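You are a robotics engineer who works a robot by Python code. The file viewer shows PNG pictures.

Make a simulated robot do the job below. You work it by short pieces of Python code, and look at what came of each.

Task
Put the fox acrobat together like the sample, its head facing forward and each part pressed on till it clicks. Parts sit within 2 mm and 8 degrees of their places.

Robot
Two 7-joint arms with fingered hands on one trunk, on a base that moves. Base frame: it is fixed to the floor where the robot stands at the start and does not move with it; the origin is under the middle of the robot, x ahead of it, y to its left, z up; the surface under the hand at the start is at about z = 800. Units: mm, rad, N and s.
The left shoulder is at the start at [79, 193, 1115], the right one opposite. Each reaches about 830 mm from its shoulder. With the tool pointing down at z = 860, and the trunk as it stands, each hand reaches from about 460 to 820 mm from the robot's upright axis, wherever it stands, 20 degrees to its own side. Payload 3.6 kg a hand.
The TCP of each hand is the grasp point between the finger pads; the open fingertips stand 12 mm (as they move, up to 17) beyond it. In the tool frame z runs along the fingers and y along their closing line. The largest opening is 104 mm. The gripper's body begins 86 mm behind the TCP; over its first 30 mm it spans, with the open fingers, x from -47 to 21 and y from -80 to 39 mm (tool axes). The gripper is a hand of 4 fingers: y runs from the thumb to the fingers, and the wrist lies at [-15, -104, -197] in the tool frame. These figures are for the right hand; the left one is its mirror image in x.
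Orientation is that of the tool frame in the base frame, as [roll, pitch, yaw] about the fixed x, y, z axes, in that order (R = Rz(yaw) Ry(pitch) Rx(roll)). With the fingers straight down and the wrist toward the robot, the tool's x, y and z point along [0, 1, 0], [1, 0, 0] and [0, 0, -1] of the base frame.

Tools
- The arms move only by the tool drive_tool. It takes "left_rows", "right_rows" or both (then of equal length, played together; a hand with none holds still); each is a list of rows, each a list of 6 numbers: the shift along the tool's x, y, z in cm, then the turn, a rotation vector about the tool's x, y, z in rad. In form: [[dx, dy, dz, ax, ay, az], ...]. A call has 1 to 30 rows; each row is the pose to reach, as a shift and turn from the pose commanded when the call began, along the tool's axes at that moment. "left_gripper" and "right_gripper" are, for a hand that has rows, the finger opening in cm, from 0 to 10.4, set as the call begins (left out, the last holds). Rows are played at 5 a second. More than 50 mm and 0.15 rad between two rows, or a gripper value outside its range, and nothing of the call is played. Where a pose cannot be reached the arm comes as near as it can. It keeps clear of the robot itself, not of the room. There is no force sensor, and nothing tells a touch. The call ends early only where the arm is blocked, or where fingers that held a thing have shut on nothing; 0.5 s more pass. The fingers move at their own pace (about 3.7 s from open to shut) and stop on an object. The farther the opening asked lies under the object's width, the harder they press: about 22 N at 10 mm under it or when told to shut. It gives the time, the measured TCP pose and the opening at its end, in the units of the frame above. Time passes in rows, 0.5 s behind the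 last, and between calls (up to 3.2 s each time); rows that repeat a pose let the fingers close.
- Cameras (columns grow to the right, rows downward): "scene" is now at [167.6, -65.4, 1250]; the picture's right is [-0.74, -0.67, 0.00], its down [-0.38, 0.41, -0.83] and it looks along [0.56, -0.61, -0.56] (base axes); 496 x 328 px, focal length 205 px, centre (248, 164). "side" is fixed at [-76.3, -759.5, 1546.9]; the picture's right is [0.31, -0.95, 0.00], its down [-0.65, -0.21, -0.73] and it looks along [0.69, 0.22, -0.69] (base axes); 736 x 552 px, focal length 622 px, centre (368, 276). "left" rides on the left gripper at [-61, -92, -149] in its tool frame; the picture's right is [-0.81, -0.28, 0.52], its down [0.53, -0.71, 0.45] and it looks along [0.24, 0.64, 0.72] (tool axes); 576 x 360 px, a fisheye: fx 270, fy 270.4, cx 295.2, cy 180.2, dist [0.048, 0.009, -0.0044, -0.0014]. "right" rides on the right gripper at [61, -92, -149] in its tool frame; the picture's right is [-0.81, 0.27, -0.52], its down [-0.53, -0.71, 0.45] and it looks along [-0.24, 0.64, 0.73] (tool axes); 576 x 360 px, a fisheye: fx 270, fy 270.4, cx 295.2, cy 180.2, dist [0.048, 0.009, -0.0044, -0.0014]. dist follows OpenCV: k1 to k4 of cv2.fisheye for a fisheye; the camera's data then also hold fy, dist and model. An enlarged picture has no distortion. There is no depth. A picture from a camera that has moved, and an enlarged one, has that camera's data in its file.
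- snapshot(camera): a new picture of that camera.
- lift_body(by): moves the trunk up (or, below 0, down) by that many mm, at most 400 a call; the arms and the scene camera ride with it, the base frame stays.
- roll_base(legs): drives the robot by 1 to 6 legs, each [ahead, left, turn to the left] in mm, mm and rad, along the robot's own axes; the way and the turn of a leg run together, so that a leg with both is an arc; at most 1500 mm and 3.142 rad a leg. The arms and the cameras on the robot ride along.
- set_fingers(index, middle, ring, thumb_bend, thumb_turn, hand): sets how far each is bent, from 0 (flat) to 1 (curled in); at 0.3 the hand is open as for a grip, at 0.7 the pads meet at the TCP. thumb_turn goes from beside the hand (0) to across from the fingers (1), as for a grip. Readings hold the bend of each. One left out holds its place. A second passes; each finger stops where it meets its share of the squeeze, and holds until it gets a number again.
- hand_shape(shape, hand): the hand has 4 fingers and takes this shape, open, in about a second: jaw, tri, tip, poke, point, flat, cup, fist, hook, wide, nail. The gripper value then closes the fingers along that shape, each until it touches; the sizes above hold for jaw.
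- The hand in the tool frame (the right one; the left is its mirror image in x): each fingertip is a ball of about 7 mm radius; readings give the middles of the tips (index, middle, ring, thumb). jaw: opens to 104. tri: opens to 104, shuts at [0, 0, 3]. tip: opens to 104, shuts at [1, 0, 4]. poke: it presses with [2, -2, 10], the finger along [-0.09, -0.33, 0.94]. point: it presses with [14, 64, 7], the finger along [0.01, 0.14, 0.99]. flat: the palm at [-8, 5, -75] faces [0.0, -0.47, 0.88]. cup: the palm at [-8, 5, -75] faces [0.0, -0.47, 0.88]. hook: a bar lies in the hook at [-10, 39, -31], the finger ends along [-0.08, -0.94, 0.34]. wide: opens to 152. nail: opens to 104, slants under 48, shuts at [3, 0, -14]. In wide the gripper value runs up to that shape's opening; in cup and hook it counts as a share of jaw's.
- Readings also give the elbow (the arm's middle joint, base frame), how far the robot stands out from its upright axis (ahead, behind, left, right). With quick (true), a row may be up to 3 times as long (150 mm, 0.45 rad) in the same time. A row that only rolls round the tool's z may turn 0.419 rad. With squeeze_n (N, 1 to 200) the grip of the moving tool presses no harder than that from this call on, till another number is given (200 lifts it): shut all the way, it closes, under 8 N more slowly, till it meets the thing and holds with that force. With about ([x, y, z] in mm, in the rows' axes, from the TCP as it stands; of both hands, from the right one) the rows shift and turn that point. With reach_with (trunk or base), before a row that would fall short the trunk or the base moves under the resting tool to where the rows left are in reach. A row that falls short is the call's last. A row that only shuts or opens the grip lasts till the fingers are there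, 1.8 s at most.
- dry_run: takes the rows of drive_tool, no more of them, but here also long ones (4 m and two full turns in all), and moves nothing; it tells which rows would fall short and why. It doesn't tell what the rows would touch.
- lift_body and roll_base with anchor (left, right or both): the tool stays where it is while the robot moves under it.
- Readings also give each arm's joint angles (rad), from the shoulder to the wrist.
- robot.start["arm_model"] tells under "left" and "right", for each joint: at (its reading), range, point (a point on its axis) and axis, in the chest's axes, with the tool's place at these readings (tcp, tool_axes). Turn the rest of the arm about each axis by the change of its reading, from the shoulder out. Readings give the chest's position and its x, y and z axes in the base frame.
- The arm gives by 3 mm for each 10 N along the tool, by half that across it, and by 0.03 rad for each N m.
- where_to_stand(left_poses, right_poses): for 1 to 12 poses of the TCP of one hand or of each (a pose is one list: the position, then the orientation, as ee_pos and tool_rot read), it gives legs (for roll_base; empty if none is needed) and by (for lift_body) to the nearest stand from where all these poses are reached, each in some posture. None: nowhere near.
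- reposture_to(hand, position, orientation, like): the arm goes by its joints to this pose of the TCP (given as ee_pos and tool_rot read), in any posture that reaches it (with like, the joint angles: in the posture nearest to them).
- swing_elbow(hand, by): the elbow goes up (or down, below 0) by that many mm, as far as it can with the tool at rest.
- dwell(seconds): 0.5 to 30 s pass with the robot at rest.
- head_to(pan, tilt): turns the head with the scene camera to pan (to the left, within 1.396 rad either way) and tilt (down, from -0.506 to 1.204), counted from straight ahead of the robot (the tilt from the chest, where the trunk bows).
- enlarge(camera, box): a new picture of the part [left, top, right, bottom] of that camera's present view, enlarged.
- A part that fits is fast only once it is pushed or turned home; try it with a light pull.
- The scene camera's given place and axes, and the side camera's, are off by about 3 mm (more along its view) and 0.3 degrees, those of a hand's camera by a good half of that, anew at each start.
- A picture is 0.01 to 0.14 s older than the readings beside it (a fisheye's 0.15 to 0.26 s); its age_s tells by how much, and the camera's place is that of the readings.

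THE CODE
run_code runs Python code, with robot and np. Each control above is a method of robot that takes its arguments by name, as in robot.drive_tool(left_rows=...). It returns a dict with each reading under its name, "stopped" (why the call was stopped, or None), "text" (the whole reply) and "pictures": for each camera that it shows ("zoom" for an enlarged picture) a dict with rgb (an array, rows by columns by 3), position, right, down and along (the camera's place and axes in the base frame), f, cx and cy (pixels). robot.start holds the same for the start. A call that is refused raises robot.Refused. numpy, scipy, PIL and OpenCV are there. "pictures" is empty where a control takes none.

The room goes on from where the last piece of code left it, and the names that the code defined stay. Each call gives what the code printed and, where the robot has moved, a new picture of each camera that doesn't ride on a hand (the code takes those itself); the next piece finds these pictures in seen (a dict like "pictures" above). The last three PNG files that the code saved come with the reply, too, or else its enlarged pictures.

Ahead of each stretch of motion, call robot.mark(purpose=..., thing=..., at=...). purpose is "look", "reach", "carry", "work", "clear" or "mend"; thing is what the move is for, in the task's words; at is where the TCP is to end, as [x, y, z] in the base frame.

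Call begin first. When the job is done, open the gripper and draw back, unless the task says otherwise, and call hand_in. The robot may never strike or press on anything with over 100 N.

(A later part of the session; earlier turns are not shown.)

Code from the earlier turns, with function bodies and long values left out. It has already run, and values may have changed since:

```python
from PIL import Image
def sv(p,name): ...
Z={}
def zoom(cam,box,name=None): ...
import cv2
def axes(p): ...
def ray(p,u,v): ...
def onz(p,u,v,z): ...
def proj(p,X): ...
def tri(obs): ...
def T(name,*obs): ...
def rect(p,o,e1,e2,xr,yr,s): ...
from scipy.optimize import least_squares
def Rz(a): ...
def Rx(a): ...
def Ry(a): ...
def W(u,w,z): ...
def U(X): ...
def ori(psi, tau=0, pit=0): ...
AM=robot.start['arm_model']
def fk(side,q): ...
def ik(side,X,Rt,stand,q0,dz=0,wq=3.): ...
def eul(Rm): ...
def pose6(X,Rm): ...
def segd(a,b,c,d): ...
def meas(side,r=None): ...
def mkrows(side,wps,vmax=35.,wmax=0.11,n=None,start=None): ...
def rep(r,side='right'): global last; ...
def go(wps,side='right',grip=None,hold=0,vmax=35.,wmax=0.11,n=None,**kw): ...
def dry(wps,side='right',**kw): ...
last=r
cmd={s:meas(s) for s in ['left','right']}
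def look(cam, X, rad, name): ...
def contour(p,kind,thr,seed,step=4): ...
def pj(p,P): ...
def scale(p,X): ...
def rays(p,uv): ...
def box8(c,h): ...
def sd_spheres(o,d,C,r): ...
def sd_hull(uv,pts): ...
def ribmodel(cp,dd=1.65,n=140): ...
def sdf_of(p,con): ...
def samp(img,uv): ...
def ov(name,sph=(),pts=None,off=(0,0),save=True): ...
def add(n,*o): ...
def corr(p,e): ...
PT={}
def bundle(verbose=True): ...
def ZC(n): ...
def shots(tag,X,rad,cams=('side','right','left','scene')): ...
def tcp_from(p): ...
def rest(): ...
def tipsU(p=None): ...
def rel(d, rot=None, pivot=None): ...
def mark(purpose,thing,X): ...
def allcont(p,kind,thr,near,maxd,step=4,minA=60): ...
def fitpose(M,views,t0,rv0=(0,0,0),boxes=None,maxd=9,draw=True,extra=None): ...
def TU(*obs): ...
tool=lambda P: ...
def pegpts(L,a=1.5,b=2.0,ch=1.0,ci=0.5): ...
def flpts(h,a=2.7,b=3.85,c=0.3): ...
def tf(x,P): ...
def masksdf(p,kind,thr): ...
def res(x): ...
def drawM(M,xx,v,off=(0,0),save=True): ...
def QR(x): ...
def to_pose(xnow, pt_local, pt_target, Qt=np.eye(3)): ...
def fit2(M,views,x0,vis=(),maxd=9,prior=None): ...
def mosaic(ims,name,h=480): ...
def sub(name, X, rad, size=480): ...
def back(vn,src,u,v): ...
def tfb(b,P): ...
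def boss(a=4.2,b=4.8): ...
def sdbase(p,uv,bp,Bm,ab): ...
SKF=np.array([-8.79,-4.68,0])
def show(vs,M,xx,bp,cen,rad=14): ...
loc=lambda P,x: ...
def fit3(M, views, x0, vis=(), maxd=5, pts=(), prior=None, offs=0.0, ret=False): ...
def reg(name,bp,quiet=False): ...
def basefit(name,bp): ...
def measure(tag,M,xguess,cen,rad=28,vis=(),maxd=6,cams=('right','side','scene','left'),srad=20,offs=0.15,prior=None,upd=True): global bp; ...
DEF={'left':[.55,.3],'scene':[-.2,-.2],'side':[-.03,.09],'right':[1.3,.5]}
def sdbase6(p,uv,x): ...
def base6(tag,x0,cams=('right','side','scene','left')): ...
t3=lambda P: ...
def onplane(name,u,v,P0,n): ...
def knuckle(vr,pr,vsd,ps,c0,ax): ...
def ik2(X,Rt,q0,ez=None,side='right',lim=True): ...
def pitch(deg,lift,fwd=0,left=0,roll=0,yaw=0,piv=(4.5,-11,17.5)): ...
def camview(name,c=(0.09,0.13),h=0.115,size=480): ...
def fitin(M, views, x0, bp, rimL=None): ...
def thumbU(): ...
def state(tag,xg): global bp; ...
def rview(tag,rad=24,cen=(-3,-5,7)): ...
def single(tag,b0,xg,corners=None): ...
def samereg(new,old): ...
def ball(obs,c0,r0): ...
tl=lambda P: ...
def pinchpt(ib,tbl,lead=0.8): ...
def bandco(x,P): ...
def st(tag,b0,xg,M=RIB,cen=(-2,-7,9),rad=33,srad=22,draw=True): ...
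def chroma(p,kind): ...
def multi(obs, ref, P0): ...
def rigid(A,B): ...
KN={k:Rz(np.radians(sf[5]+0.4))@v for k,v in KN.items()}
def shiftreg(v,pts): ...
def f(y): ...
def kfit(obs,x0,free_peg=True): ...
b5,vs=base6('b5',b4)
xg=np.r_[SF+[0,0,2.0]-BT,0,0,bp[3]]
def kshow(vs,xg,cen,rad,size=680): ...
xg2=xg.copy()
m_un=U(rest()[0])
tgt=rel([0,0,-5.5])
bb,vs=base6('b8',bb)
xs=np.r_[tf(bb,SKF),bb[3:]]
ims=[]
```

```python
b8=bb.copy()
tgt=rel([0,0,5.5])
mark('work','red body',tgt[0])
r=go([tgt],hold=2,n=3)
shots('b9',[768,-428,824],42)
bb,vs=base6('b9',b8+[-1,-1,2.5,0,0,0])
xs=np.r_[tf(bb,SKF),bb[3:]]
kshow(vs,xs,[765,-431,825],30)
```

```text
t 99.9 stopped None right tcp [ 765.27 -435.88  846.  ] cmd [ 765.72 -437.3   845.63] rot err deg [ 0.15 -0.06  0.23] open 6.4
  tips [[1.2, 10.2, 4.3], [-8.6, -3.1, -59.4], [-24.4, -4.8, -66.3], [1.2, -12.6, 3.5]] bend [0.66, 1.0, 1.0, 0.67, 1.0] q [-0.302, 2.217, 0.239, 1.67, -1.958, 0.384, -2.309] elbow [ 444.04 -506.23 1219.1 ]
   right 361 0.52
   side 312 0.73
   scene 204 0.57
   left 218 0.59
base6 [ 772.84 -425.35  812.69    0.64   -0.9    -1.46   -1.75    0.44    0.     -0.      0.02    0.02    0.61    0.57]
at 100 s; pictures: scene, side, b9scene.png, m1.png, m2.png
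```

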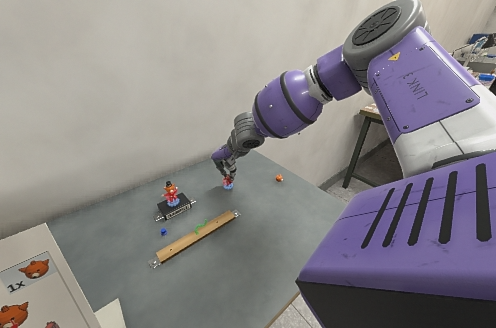

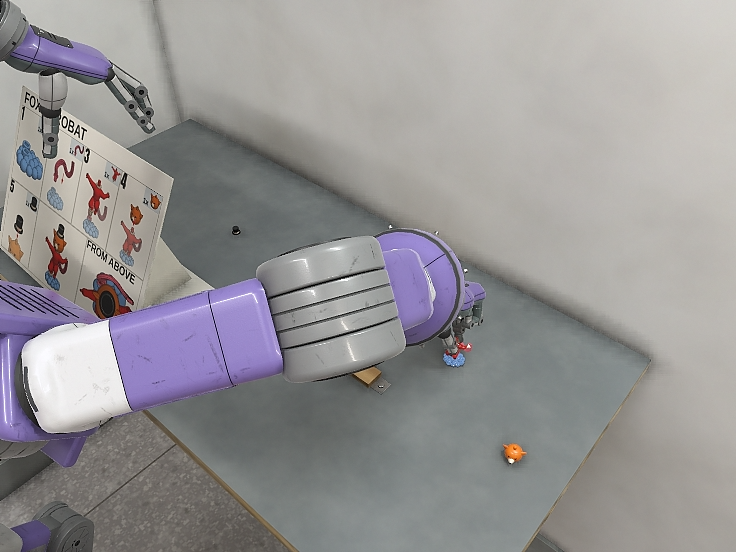

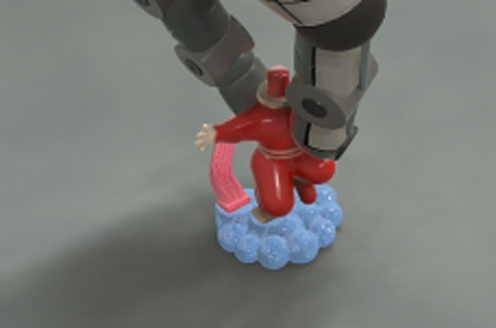

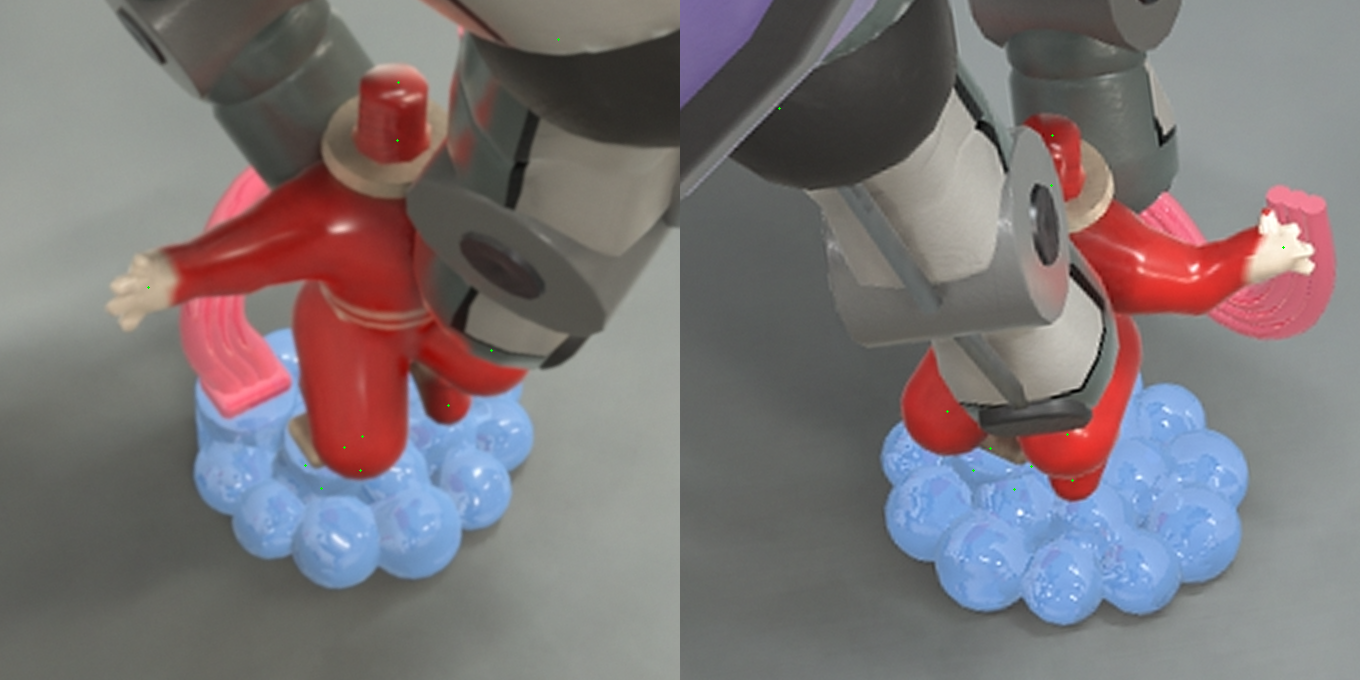

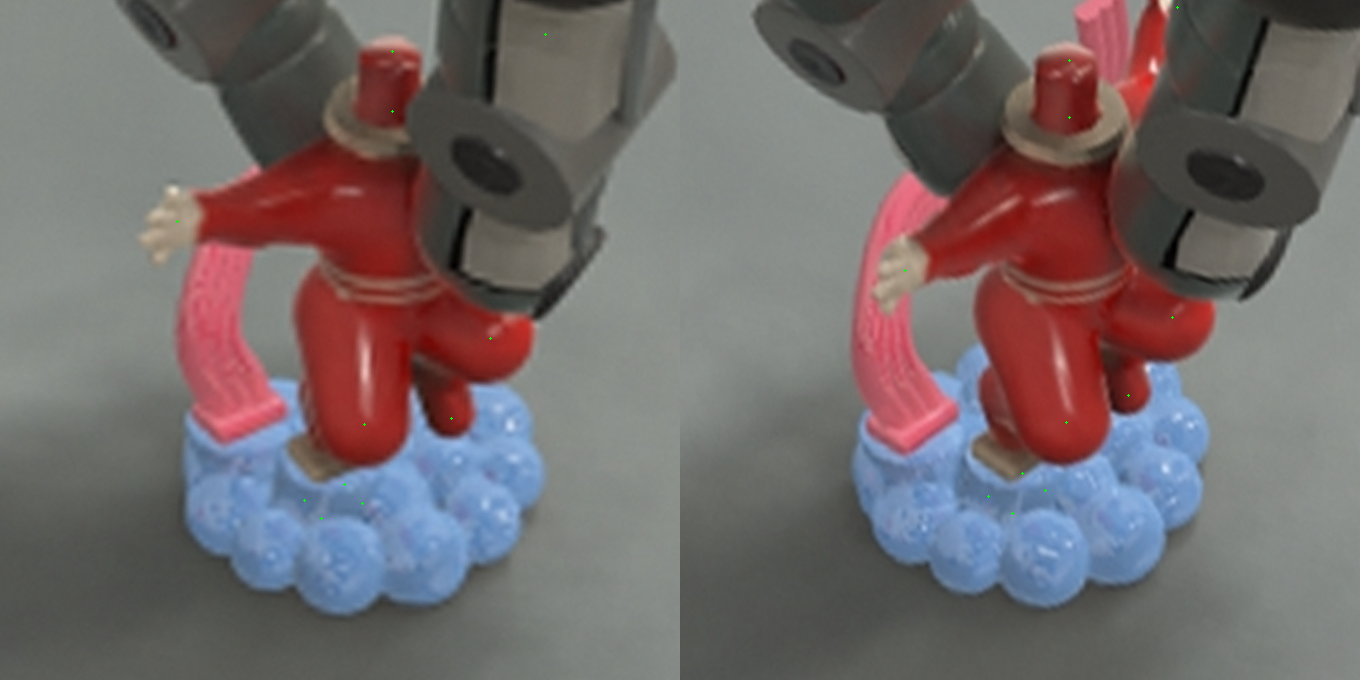

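```python
b9=bb.copy()
for c in ('side','scene','left','right'):
    try: shots('h0',[681,-589,813],30,cams=(c,))
    except Exception as e: print(c,e)
ims=[Z[sub('c_h0'+c,[681,-589,813],24,600)]['rgb'] for c in ('side','scene','left','right') if 'c_h0'+c in Z]
mosaic(ims[:2],'m1.png',600)
if len(ims)>2: mosaic(ims[2:],'m2.png',600)
ims=[Z[sub('r_smp'+c,[775,-262,888],24,450)]['rgb'] for c in ('side','scene','left','right')]
mosaic(ims,'m3.png',450)
print(KN); print(PT); print(DEF)
```

```text
right 392 is not a number from 0 to 360
{'Lh': array([  6.18, -24.58,  34.34]), 'Lk': array([ -8.19, -11.01,  15.32]), 'Rh': array([-5.09, 19.56, 38.34]), 'Rk': array([-7.16,  1.34, 10.07]), 'eL': array([-10.19,  -9.41,  50.42]), 'eR': array([-10.25,  -0.36,  50.5 ]), 'earL': array([ -0.27, -20.58,  57.32]), 'earR': array([-0.25, 10.53, 57.07]), 'foot': array([-3.77, -9.47,  3.35]), 'hat': array([-0.32, -4.73, 69.02]), 'nose': array([-15.61,  -4.83,  45.13])}
{'neck': array([ 656.02, -197.94,  855.55]), 'handR': array([ 651.19, -173.32,  850.87]), 'handL': array([ 661.86, -217.3 ,  844.8 ]), 'c2': array([ 670.85, -161.15,  811.87]), 'bolt1': array([ 656.68, -148.94,  806.05]), 'ribtip': array([ 658.49, -349.34,  842.65]), 'ribfoot': array([ 658.3 , -318.56,  811.05]), 'c3': array([ 670.75, -370.12,  812.01]), 'c4': array([ 640.26, -369.65,  812.47]), 'bolt2': array([ 655.65, -382.09,  806.85]), 'pl1': array([ 667.32, -391.76,  803.51]), 'pl2': array([ 643.88, -391.59,  803.09]), 'sockB': array([ 773.34, -425.87,  811.28]), 'sockF': array([ 764.53, -430.55,  811.4 ]), 'hpeg': array([ 681.61, -588.74,  826.15]), 'nose': array([ 666.31, -593.29,  809.87]), 'earL': array([ 685.67, -603.96,  821.4 ]), 'shat': array([ 783.2 , -255.52,  903.87]), 'snose': array([ 767.87, -255.39,  879.84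]), 'searR': array([ 783.31, -240.29,  891.82]), 'searL': array([ 783.03, -271.43,  891.99]), 'idx3': array([ 672.85, -320.39,  847.88]), 'idx4': array([ 673.98, -315.22,  816.94]), 'slot': array([ 655.89, -320.5 ,  812.24]), 'slotFL': array([ 655.84, -316.54,  809.94]), 'slotBL': array([ 659.3 , -316.43,  809.88]), 'slotBR': array([ 659.42, -321.16,  809.74]), 'slotFR': array([ 656.1 , -321.3 ,  809.79]), 'gtip': array([ 660.78, -287.38,  840.66]), 'bBL': array([ 775.13, -423.56,  811.13]), 'bBR': array([ 775.08, -428.27,  811.33]), 'bFR': array([ 771.55, -428.23,  811.38]), 'bFL': array([ 771.63, -423.46,  811.14]), 'fBL': array([ 766.28, -428.25,  811.3 ]), 'fBR': array([ 766.15, -432.95,  811.6 ]), 'fFR': array([ 762.73, -432.92,  811.47]), 'fFL': array([ 762.77, -428.12,  811.25]), 'i3s': array([ 673.42, -320.07,  846.86]), 'i4s': array([ 673.55, -315.65,  816.93]), 'i3r': array([ 674.31, -320.43,  846.41]), 'i8r': array([ 784.3 , -428.3 ,  832.99])}
{'left': [0.55, 0.3], 'scene': [-0.2, -0.2], 'side': [-0.03, 0.09], 'right': [1.3, 0.5]}
at 100 s; pictures: m1.png, m2.png, m3.png
```

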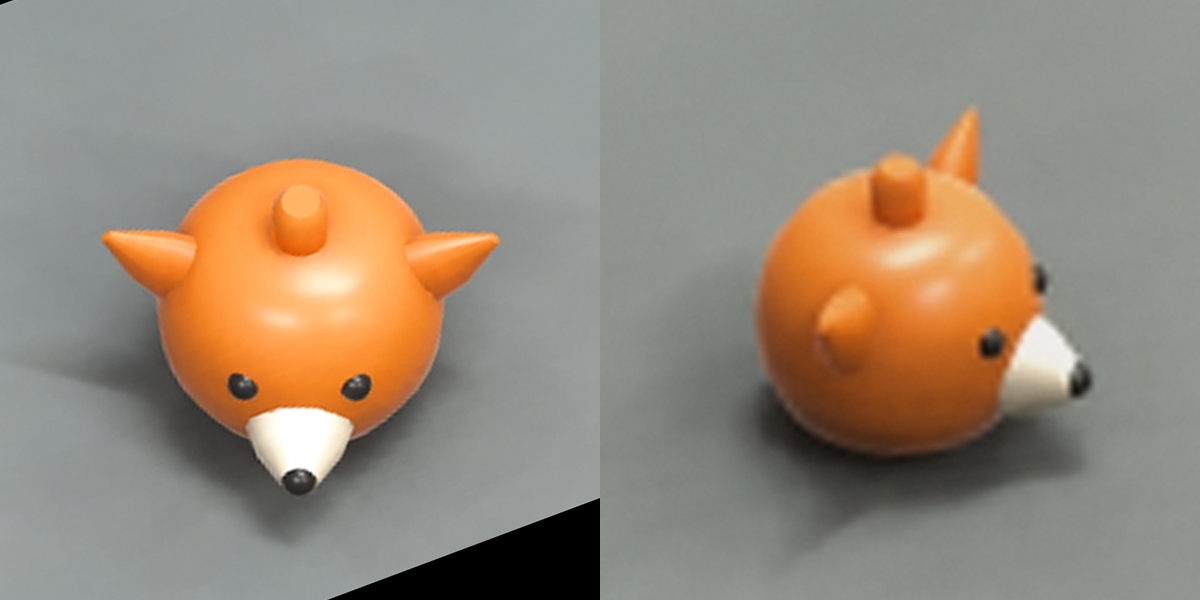

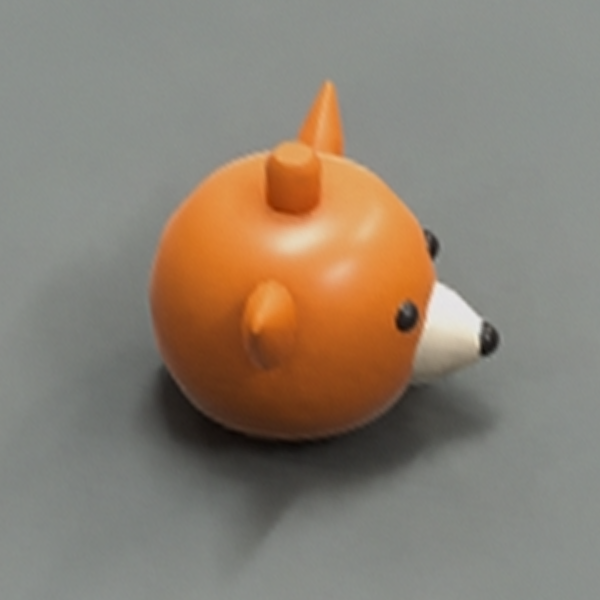

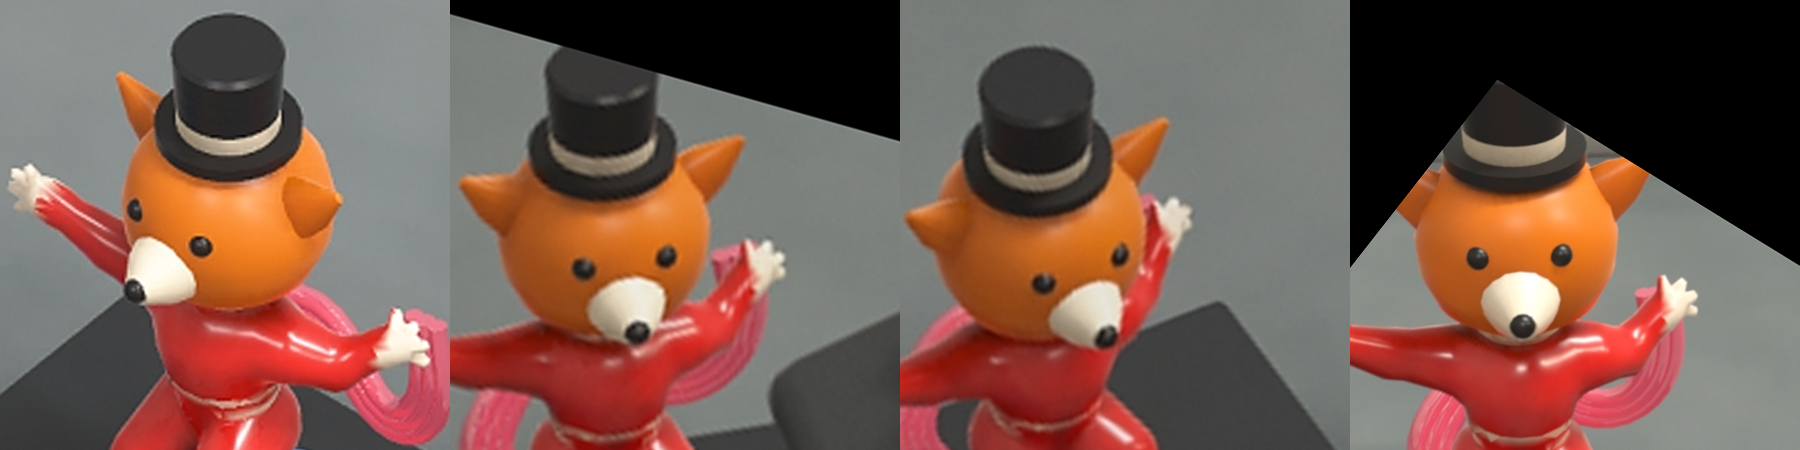

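```python
obs={'v_c_h0side':dict(peg=(300,205),earR=(106,238),earL=(496,240),eR=(242,386),eL=(357,387),nose=(299,481)),
'v_c_h0scene':dict(peg=(298,167),earL=(372,110),earR=(219,333),eR=(391,343),eL=(434,277),nose=(477,379)),
'v_c_h0left':dict(peg=(293,154),earL=(329,83),earR=(256,331),eR=(405,317),eL=(426,245),nose=(484,338))}
HP=multi(obs,{'v_c_h0side':30,'v_c_h0scene':3,'v_c_h0left':1},np.array([681,-589,813.]))
print(HP)
d=HP['earR']-HP['earL']; print('yaw ears',np.degrees(np.arctan2(-d[0],d[1])),np.linalg.norm(d)); d=HP['peg']-HP['nose']; print('yaw nose',np.degrees(np.arctan2(d[1],d[0])))
# outline
vsH=list(obs)
CC={v:allcont(Z[v],'orange',0.12,np.array([[300,300.]]),400,step=3) for v in vsH}
ims=[]
for v in vsH:
    im=Z[v]['rgb'].copy()
    for q in CC[v]: cv2.circle(im,tuple(q.astype(int)),0,(0,0,255),-1)
    ims.append(im)
mosaic(ims,'m1.png',600)
```

```text
rms 0.18 [ 0.    0.   -0.02 -0.1   0.23  0.93]
{'eL': array([ 673.06, -596.15,  815.16]), 'eR': array([ 670.49, -587.4 ,  815.08]), 'earL': array([ 685.69, -603.85,  821.54]), 'earR': array([ 677.01, -574.1 ,  820.97]), 'nose': array([ 666.41, -593.37,  809.94]), 'peg': array([ 681.24, -588.97,  826.48])}
yaw ears 16.267404418452994 31.00326113482279
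yaw nose 16.509952500573128
at 100 s; pictures: m1.png
```

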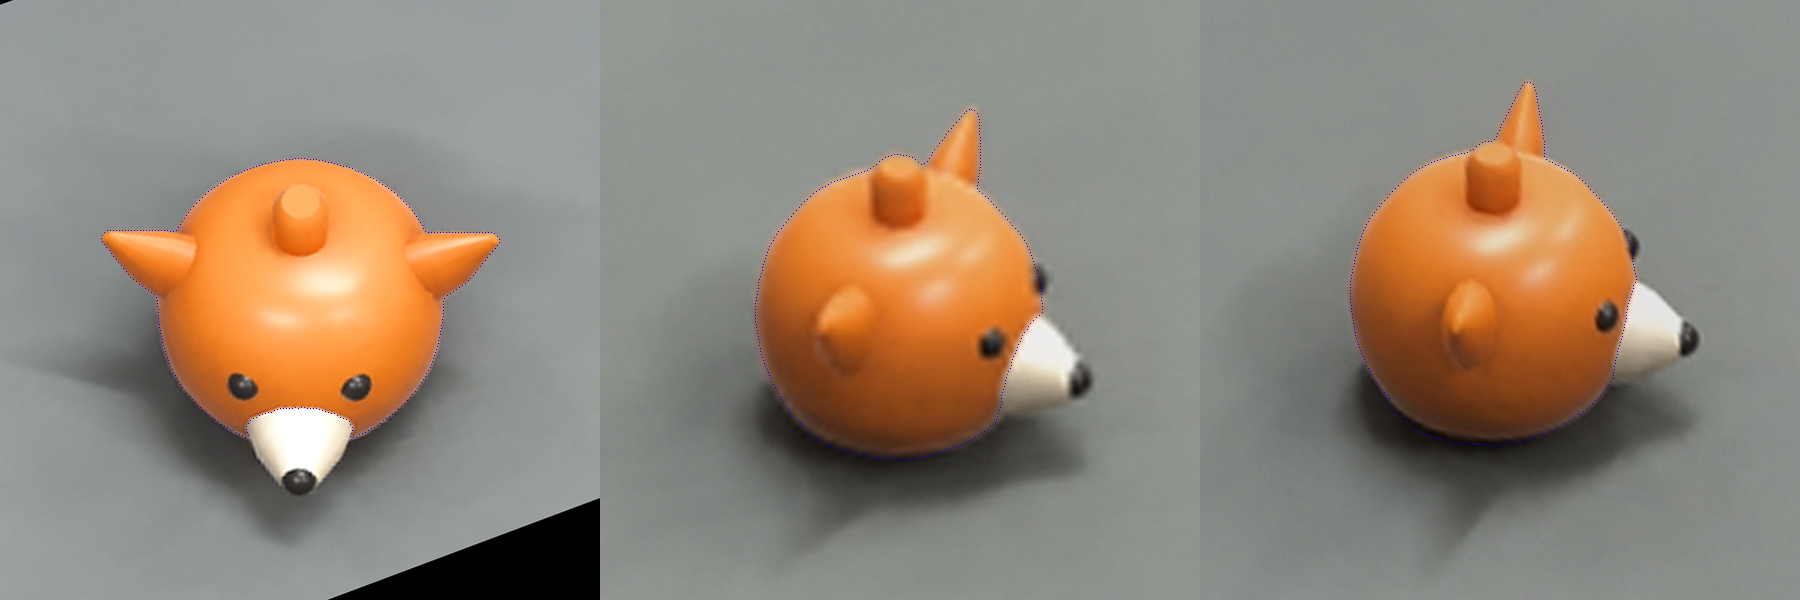

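```python
from scipy.spatial import ConvexHull
ANG=np.linspace(0,2*np.pi,48,endpoint=False)
def ring(r,z): return np.c_[r*np.cos(ANG),r*np.sin(ANG),np.full(len(ANG),z)]
def headparts(s):
    # origin: centre of the ball
    a,c,zt,zb,ey,ez,er,eb,pr,pz=s
    zs=np.linspace(zb,zt,25); H=np.vstack([ring(a*np.sqrt(max(1-(z/c)**2,1e-4)),z) for z in zs])
    out=[H]
    for sg in (1,-1):
        tip=np.array([0,sg*ey,ez]); base=np.array([0,sg*9.0,eb]); ax=tip-base; ax/=np.linalg.norm(ax); e1=np.array([1.,0,0]); e2=np.cross(ax,e1)
        cc=np.cos(ANG[::2])[:,None]*e1+np.sin(ANG[::2])[:,None]*e2
        out.append(np.vstack([base+er*cc,tip+0.35*cc]))
    out.append(np.vstack([ring(pr,zt),ring(pr,pz-.6),ring(pr-.5,pz)]))
    return out
def sdhull(p,uv,parts,x):
    sc=scale(p,x[:3]); D=[]
    for P in parts:
        E=ConvexHull(pj(p,tf(x,P))).equations; D.append((uv@E[:,:2].T+E[:,2]).max(1))
    return np.min(D,0)/sc
def rob(e,cs): return np.sign(e)*cs*np.sqrt(1-np.exp(-(e/cs)**2))
offs={'v_c_h0side':np.zeros(2),'v_c_h0scene':np.array([-.02,-.1]),'v_c_h0left':np.array([.23,.93])}
s0=np.array([11.4,11.4,9.8,-9.8,15.5,9.3,3,5,2.2,14.5])
def f(y,cs):
    x=np.r_[y[:3],0,0,16.35]; P=headparts(y[3:13])
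    return np.r_[np.concatenate([rob(sdhull(Z[v],CC[v]+(offs[v]+y[13+2*i:15+2*i])*12.5,P,x),cs) for i,v in enumerate(vsH)]),0.1*(y[3:13]-s0),3*y[13:]]
y=np.r_[681.3,-588.97,812,s0,np.zeros(6)]
for cs in (1,.5,.25): y=least_squares(f,y,args=(cs,),diff_step=None).x
print(y.round(2)); HS=y[3:13]; HPARTS=headparts(HS); xh=np.r_[y[:3],0,0,16.35]
def drawhull(im,p,parts,x,off=(0,0),col=(0,0,255)):
    for P in parts:
        q=pj(p,tf(x,P))-off; h=q[ConvexHull(q).vertices]; h=np.vstack([h,h[:1]]); L=np.r_[0,np.cumsum(np.linalg.norm(np.diff(h,axis=0),axis=1))]; t=np.arange(0,L[-1],6)
        for a_,b_ in zip(np.interp(t,L,h[:,0]),np.interp(t,L,h[:,1])): cv2.circle(im,(int(a_),int(b_)),0,col,-1)
    return im
mosaic([drawhull(Z[v]['rgb'].copy(),Z[v],HPARTS,xh,offs[v]*12.5) for v in vsH],'m1.png',600)
KH={k:QR(xh).T@(v-xh[:3]) for k,v in HP.items()}; print(KH)
```

```text
[ 681.29 -588.97  811.89   11.49   12.     10.02   -9.9    15.76    9.71    3.51    4.48    2.13   14.59    0.01    0.07   -0.09   -0.14    0.05
    0.1 ]
{'eL': array([-9.92, -4.57,  3.28]), 'eR': array([-9.91,  4.55,  3.19]), 'earL': array([  0.04, -15.52,   9.65]), 'earR': array([ 0.08, 15.48,  9.08]), 'nose': array([-15.52,  -0.03,  -1.95]), 'peg': array([-0.05,  0.02, 14.59])}
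at 100 s; pictures: m1.png
```

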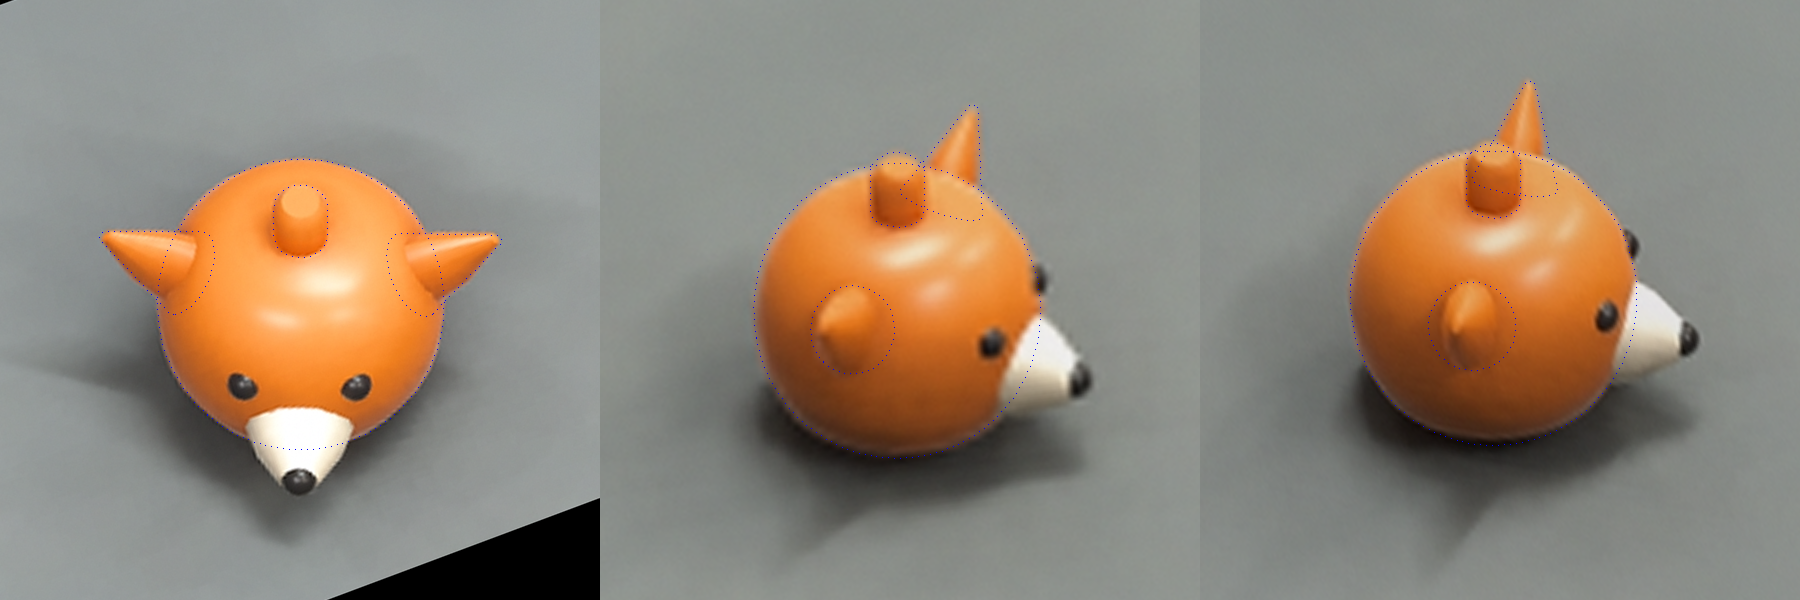

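```python
for k in ('earL','earR'): KH[k]=np.array([0,15.5*np.sign(KH[k][1]),9.45])
for k in ('eL','eR'): KH[k]=np.array([-9.92,4.56*np.sign(KH[k][1]),3.24])
KH['peg']=np.array([0,0,14.59]); KH['nose']=np.array([-15.52,0,-1.95])
kshow(vs,xs,[765,-431,825],30)
k1=TU(('v_r_b9right',508,262),('v_r_b9scene',495,180),('v_r_b9left',555,181))
print(tipsU())
tgt=rel([0,0,-1.6])
mark('work','red body',tgt[0])
r=go([tgt],n=2)
up=rel([0,0,36])
mark('clear','red body',up[0])
r=go([rel([0,0,0])],n=1,grip=2.0)
shots('b10',[768,-430,830],42)
bb,vs=base6('b10',b9+[0,0,-1.3,0,0,0])
xs=np.r_[tf(bb,SKF),bb[3:]]
kshow(vs,xs,[765,-431,830],32)
```

```text
[ 740.64 -430.92  859.22] [0.67 0.42 0.58]
[[ 775.09 -432.85  841.75]
 [ 762.22 -432.11  906.28]
 [ 764.08 -446.07  916.37]
 [ 752.93 -438.16  842.88]]
t 100.5 stopped None right tcp [ 765.36 -437.14  844.8 ] cmd [ 765.72 -437.3   844.03] rot err deg [ 0.17 -0.16  0.2 ] open 5.9
  tips [[1.2, 10.2, 4.3], [-8.6, -3.1, -59.4], [-24.4, -4.8, -66.3], [1.2, -12.6, 3.5]] bend [0.66, 1.0, 1.0, 0.67, 1.0] q [-0.307, 2.217, 0.243, 1.669, -1.963, 0.384, -2.304] elbow [ 441.36 -504.75 1217.9 ]
t 102.0 stopped None right tcp [ 765.27 -437.18  844.7 ] cmd [ 765.72 -437.3   844.03] rot err deg [ 0.15 -0.06  0.23] open 23.1
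  tips [[0.3, 17.0, 3.0], [-8.1, -3.9, -50.1], [-24.8, -6.3, -56.0], [0.0, -18.0, 3.1]] bend [0.62, 0.95, 0.96, 0.61, 1.0] q [-0.307, 2.217, 0.241, 1.669, -1.963, 0.384, -2.304] elbow [ 443.83 -507.29 1217.5 ]
   right 356 0.53
   side 311 0.73
   scene 203 0.57
   left 220 0.58
base6 [ 772.84 -425.49  811.52    0.18   -0.52   -0.79   -0.16    0.65    0.     -0.      0.05    0.01    0.23    0.69]
at 102 s; pictures: scene, side, b10scene.png, m1.png, m2.png
```

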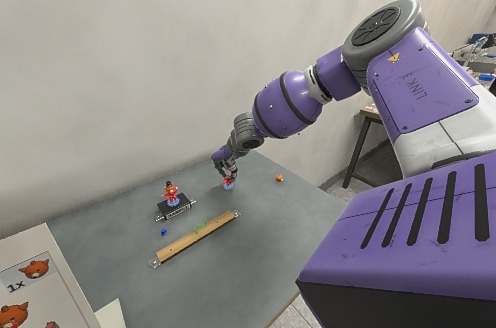

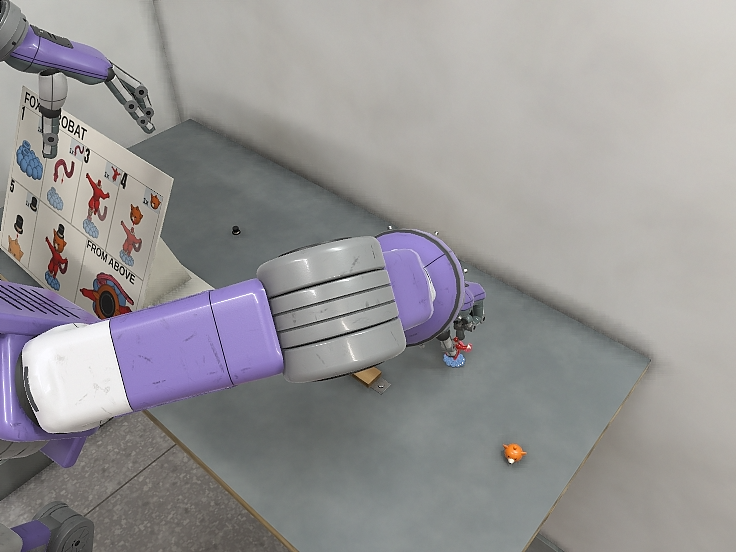

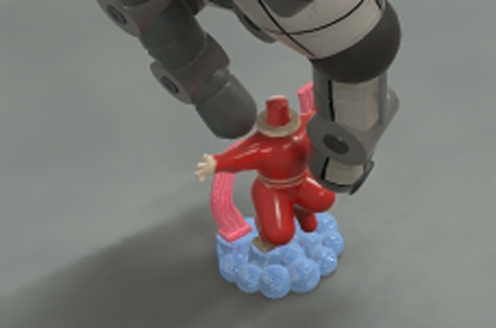

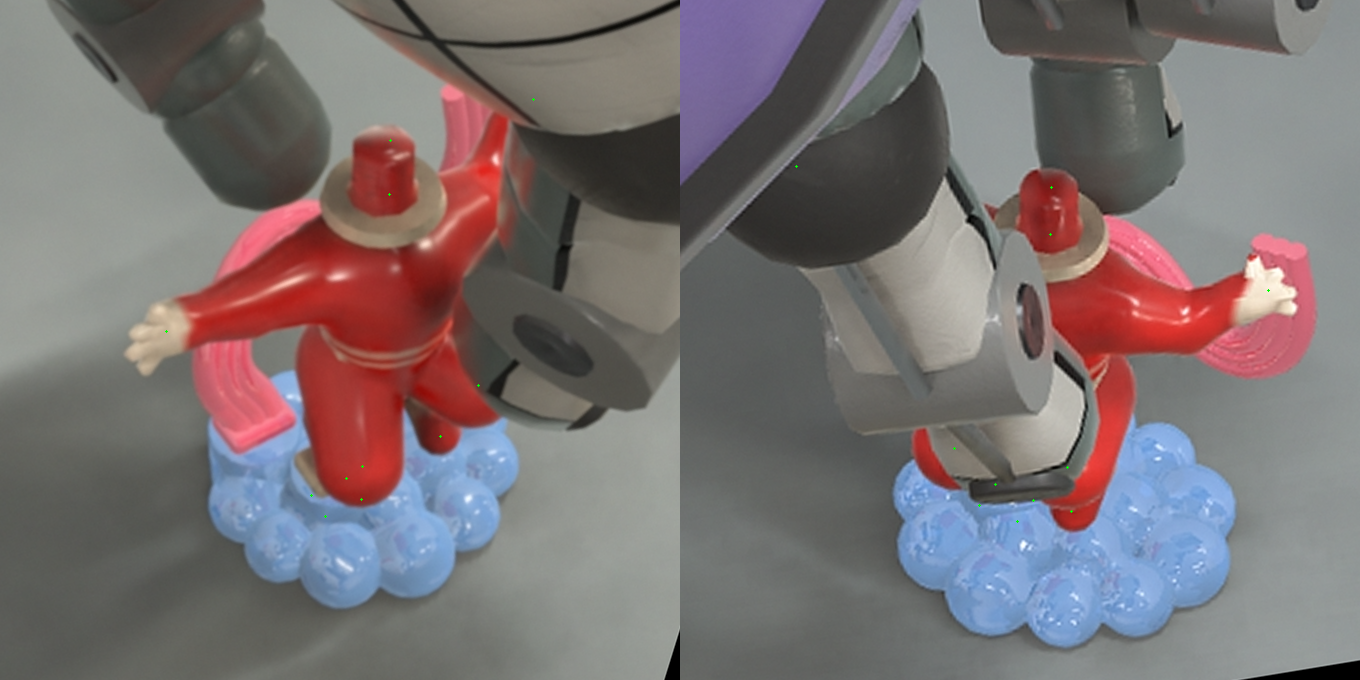

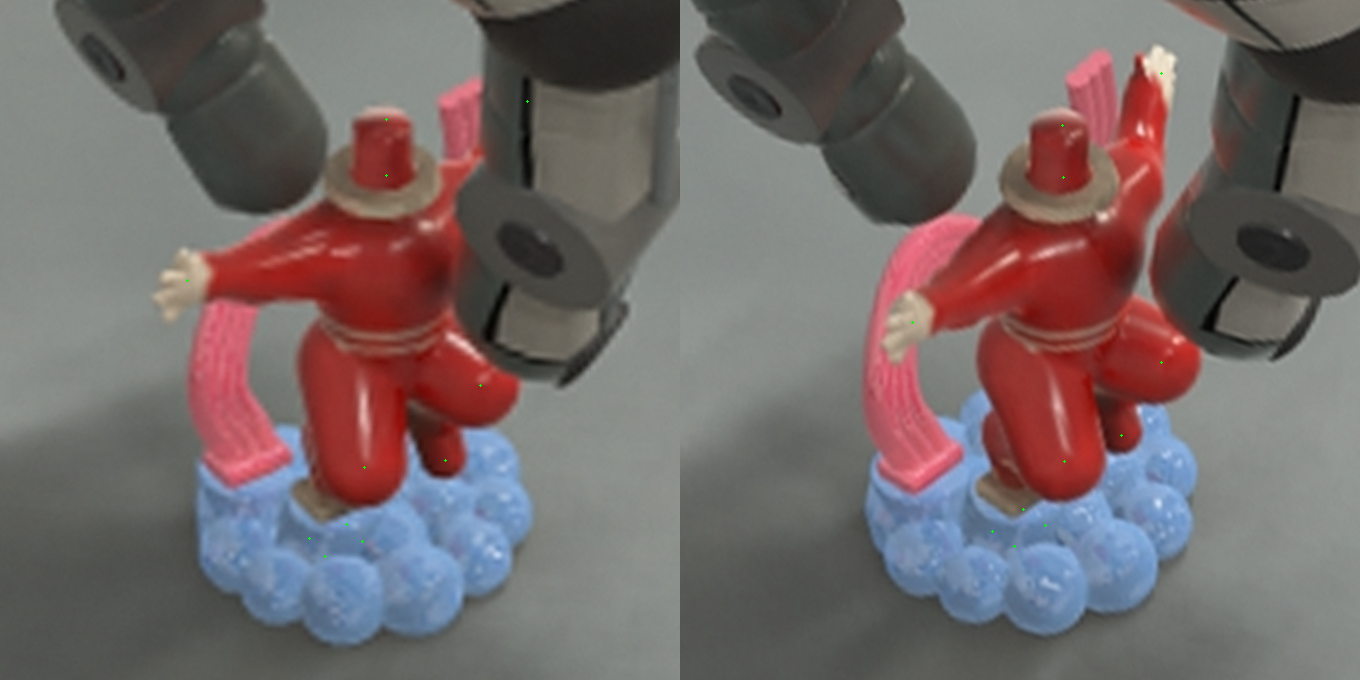

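```python
b10=bb.copy()
NK=tf(xs,[0,-4.9,41]); print(NK)
shots('nk',NK,14)
ims=[Z[sub('c_nk'+c,NK,9,600)]['rgb'] for c in ('right','side','scene','left')]
mosaic(ims[:2],'m1.png',600); mosaic(ims[2:],'m2.png',600)
for c in ('right','side','scene','left'):
    d=U(Z['c_nk'+c]['position'])-NK; print(c,np.degrees(np.arctan2(d[1],d[0]))%360,np.degrees(np.arcsin(d[2]/np.linalg.norm(d))),np.linalg.norm(d))
```

```text
[ 763.55 -435.07  852.41]
right 146.89979428875998 44.83348691708438 176.18423660840085
side 208.4483217147011 48.36012094613971 928.0504035098265
scene 147.13968289927513 36.908889662427086 664.047137362849
left 133.72894552830792 41.4561561305596 672.3603030478906
at 102 s; pictures: nkscene.png, m1.png, m2.png
```

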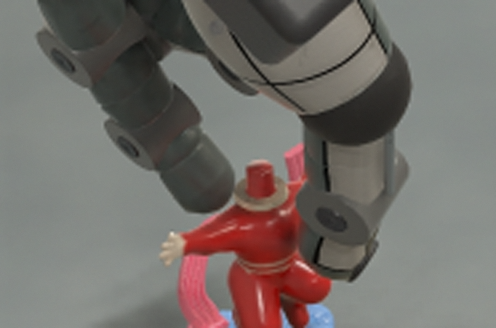

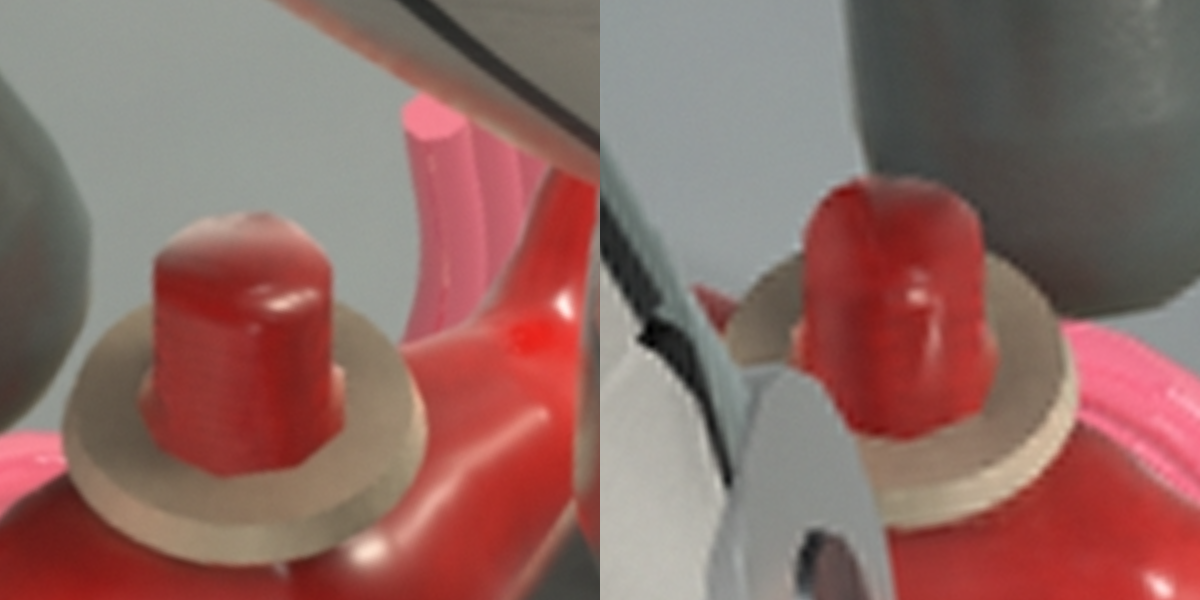

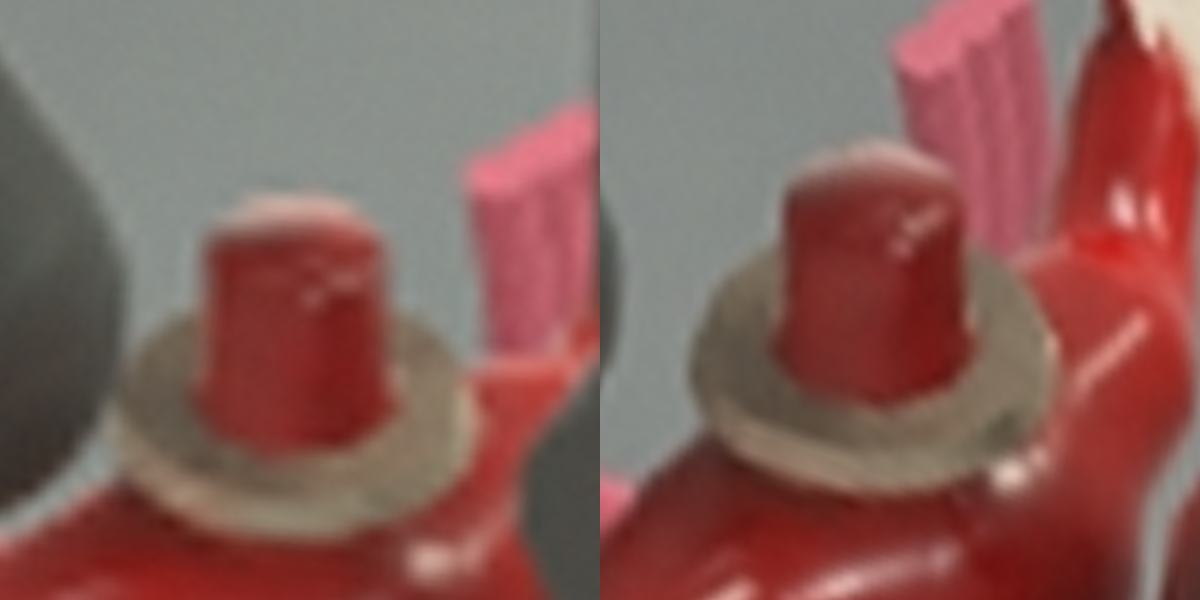

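```python
Rh_=ori(16.35-47,0,0)
OFFH=np.array([-2,2,1.7])
pin=xh[:3]+[0,0,1.0]
Xg=W(*(pin-OFFH))-Rh_@np.array([0.15,0,3.0])
wp=[rel([0,0,36]),(Xg+W(8,16,62),Rh_),(Xg+W(0,0,12),Rh_)]
dry(wp)
q0=np.array(last['right_joint angles'])
print(ik2(Xg,Rh_,q0))
for psi in (-48,-40):
  for ez in (None,1222):
    print(psi,ik2(W(765.5,-437,862),ori(psi,0,0),q0,ez))
print(np.array(AM['right']['range']).T)
rows=mkrows('right',wp); X0,Rc=cmd['right']
print(np.array([U(X0+Rc@(np.array(r_[:3])*10)) for r_ in rows]))
```

```text
28 rows: every row is in reach
right fingertips at the last pose, as now bent (base frame): [[416.0, -820.0, 822.0], [396.0, -809.0, 876.0], [381.0, -817.0, 882.0], [394.0, -793.0, 823.0]]
(array([ 0.1 ,  1.86, -0.16,  1.69, -2.16,  0.59, -1.76]), np.float64(0.05628600295643158), array([[ 236.87, -218.06, 1114.76],
       [ 246.25, -285.41, 1114.76],
       [ 270.4 , -372.57, 1138.93],
       [ 350.56, -573.92, 1178.67],
       [ 432.83, -584.7 , 1128.95],
       [ 585.78, -550.72, 1011.44],
       [ 614.26, -567.67,  967.47]]))
-48 (array([-0.36,  2.39,  0.32,  1.65, -1.87,  0.91, -1.22]), np.float64(0.03578876493822325), array([[ 236.87, -218.06, 1114.76],
       [ 246.25, -285.41, 1114.76],
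       [ 308.62, -341.29, 1156.62],
       [ 474.89, -461.95, 1236.25],
       [ 556.35, -443.57, 1187.44],
       [ 684.49, -369.38, 1059.25],
       [ 706.64, -394.06, 1015.29]]))
-48 (array([-0.39,  2.32,  0.42,  1.65, -1.92,  0.98, -1.25]), np.float64(0.03483580530381396), array([[ 236.87, -218.06, 1114.76],
       [ 246.25, -285.41, 1114.76],
       [ 307.11, -346.07, 1151.93],
       [ 470.32, -476.39, 1222.07],
       [ 552.96, -454.32, 1176.89],
       [ 684.49, -369.38, 1059.24],
       [ 706.64, -394.06, 1015.29]]))
-40 (array([-0.34,  2.32,  0.34,  1.68, -1.95,  0.86, -1.33]), np.float64(0.03542638909435734), array([[ 236.87, -218.06, 1114.76],
       [ 246.25, -285.41, 1114.76],
       [ 305.06, -346.37, 1154.63],
       [ 463.84, -478.9 , 1230.57],
       [ 545.78, -459.76, 1182.85],
       [ 675.87, -381.32, 1059.25],
       [ 701.24, -402.67, 1015.29]]))
-40 (array([-0.36,  2.28,  0.39,  1.68, -1.97,  0.9 , -1.35]), np.float64(0.03443548323205668), array([[ 236.87, -218.06, 1114.76],
       [ 246.25, -285.41, 1114.76],
       [ 304.11, -349.  , 1151.82],
       [ 460.96, -486.88, 1222.04],
       [ 543.64, -465.68, 1176.52],
       [ 675.87, -381.32, 1059.25],
       [ 701.23, -402.67, 1015.29]]))
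[[-1.15 -0.4  -2.57  0.03 -2.86 -2.01 -3.  ]
 [ 2.97  2.57  2.57  2.51  2.86  2.01  3.  ]]
[[ 765.72 -437.3   844.96]
 [ 765.72 -437.3   847.73]
 [ 765.72 -437.3   852.33]
 [ 765.72 -437.3   858.61]
 [ 765.72 -437.3   866.03]
 [ 765.72 -437.3   873.43]
 [ 765.72 -437.3   878.85]
 [ 765.57 -437.57  880.03]
 [ 763.73 -440.95  880.  ]
 [ 759.76 -448.22  879.93]
 [ 753.81 -459.14  879.8 ]
 [ 746.19 -473.12  879.62]
 [ 737.37 -489.33  879.36]
 [ 727.92 -506.72  879.04]
 [ 718.47 -524.15  878.64]
 [ 709.64 -540.5   878.17]
 [ 701.99 -554.71  877.63]
 [ 696.01 -565.93  877.03]
 [ 692.   -573.56  876.39]
 [ 689.65 -578.16  874.32]
 [ 687.71 -581.97  868.05]
 [ 686.14 -585.05  859.53]
 [ 684.97 -587.38  850.51]
 [ 684.16 -589.02  842.19]
 [ 683.65 -590.08  835.33]
 [ 683.38 -590.7   830.29]
 [ 683.25 -591.01  827.23]
 [ 683.21 -591.1   826.19]]
at 102 s; pictures: scene, side
```

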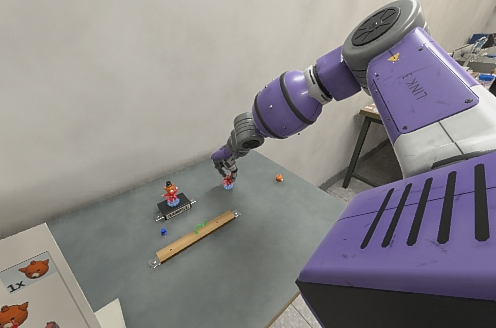

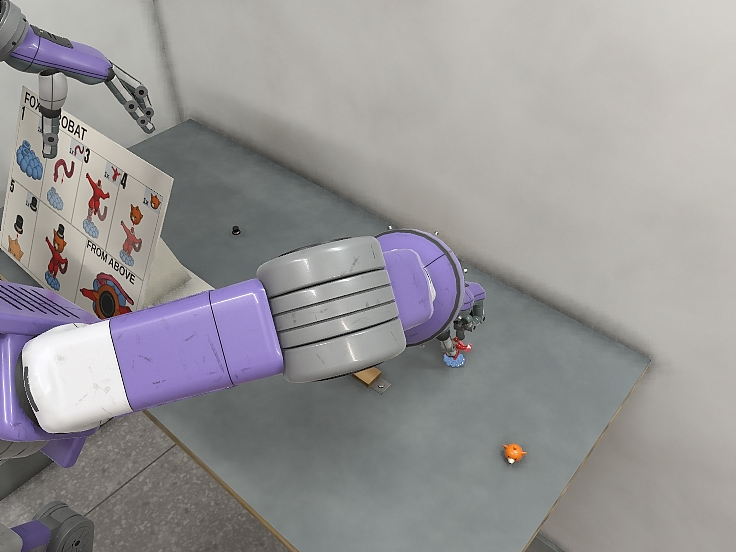

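```python
up=rel([0,0,36])
mark('clear','red body',up[0])
r=go([up],n=4)
wp=[(Xg+W(5,9,52),ori(-28.5,0,0)),(Xg+W(0,0,13),Rh_)]
mark('reach','head',Xg)
r=go(wp,grip=3.7,hold=2,wmax=0.13)
shots('h1',[681,-589,822],42)
vs=['c_h1'+c for c in ('right','side','scene','left')]
T=tipsU(); print(T)
ims=[]
for v in vs:
    n=sub(v,[681,-589,822],38,680); ims.append(drawhull(ov(n,[(T[0],6.9),(T[3],7.9)],save=False),Z[n],HPARTS,xh))
mosaic(ims[:2],'m1.png',680); mosaic(ims[2:],'m2.png',680)
```

```text
t 103.2 stopped None right tcp [ 766.37 -434.88  881.1 ] cmd [ 765.72 -437.3   880.03] rot err deg [ 0.28 -0.14  0.2 ] open 23.2
  tips [[0.3, 17.0, 3.0], [-8.4, -3.7, -47.9], [-24.7, -6.8, -55.3], [0.0, -18.0, 3.1]] bend [0.62, 0.93, 0.95, 0.61, 1.0] q [-0.185, 2.241, 0.183, 1.691, -1.791, 0.401, -2.443] elbow [ 431.42 -502.71 1242.1 ]
t 106.5 stopped None right tcp [ 684.2  -590.84  826.9 ] cmd [ 683.21 -591.1   827.19] rot err deg [ 0.14 -0.11  0.09] open 38.2
  tips [[0.6, 25.0, 3.5], [-8.4, -3.7, -47.9], [-24.7, -6.8, -55.3], [-0.1, -26.2, 3.2]] bend [0.56, 0.93, 0.95, 0.55, 1.0] q [0.23, 1.787, -0.18, 1.698, -2.131, 0.684, -1.878] elbow [ 335.18 -581.44 1165.2 ]
[[ 707.18 -602.16  824.71]
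 [ 677.58 -595.49  875.96]
 [ 666.62 -607.99  883.28]
 [ 662.66 -576.86  824.81]]
at 107 s; pictures: scene, side, h1scene.png, m1.png, m2.png
```

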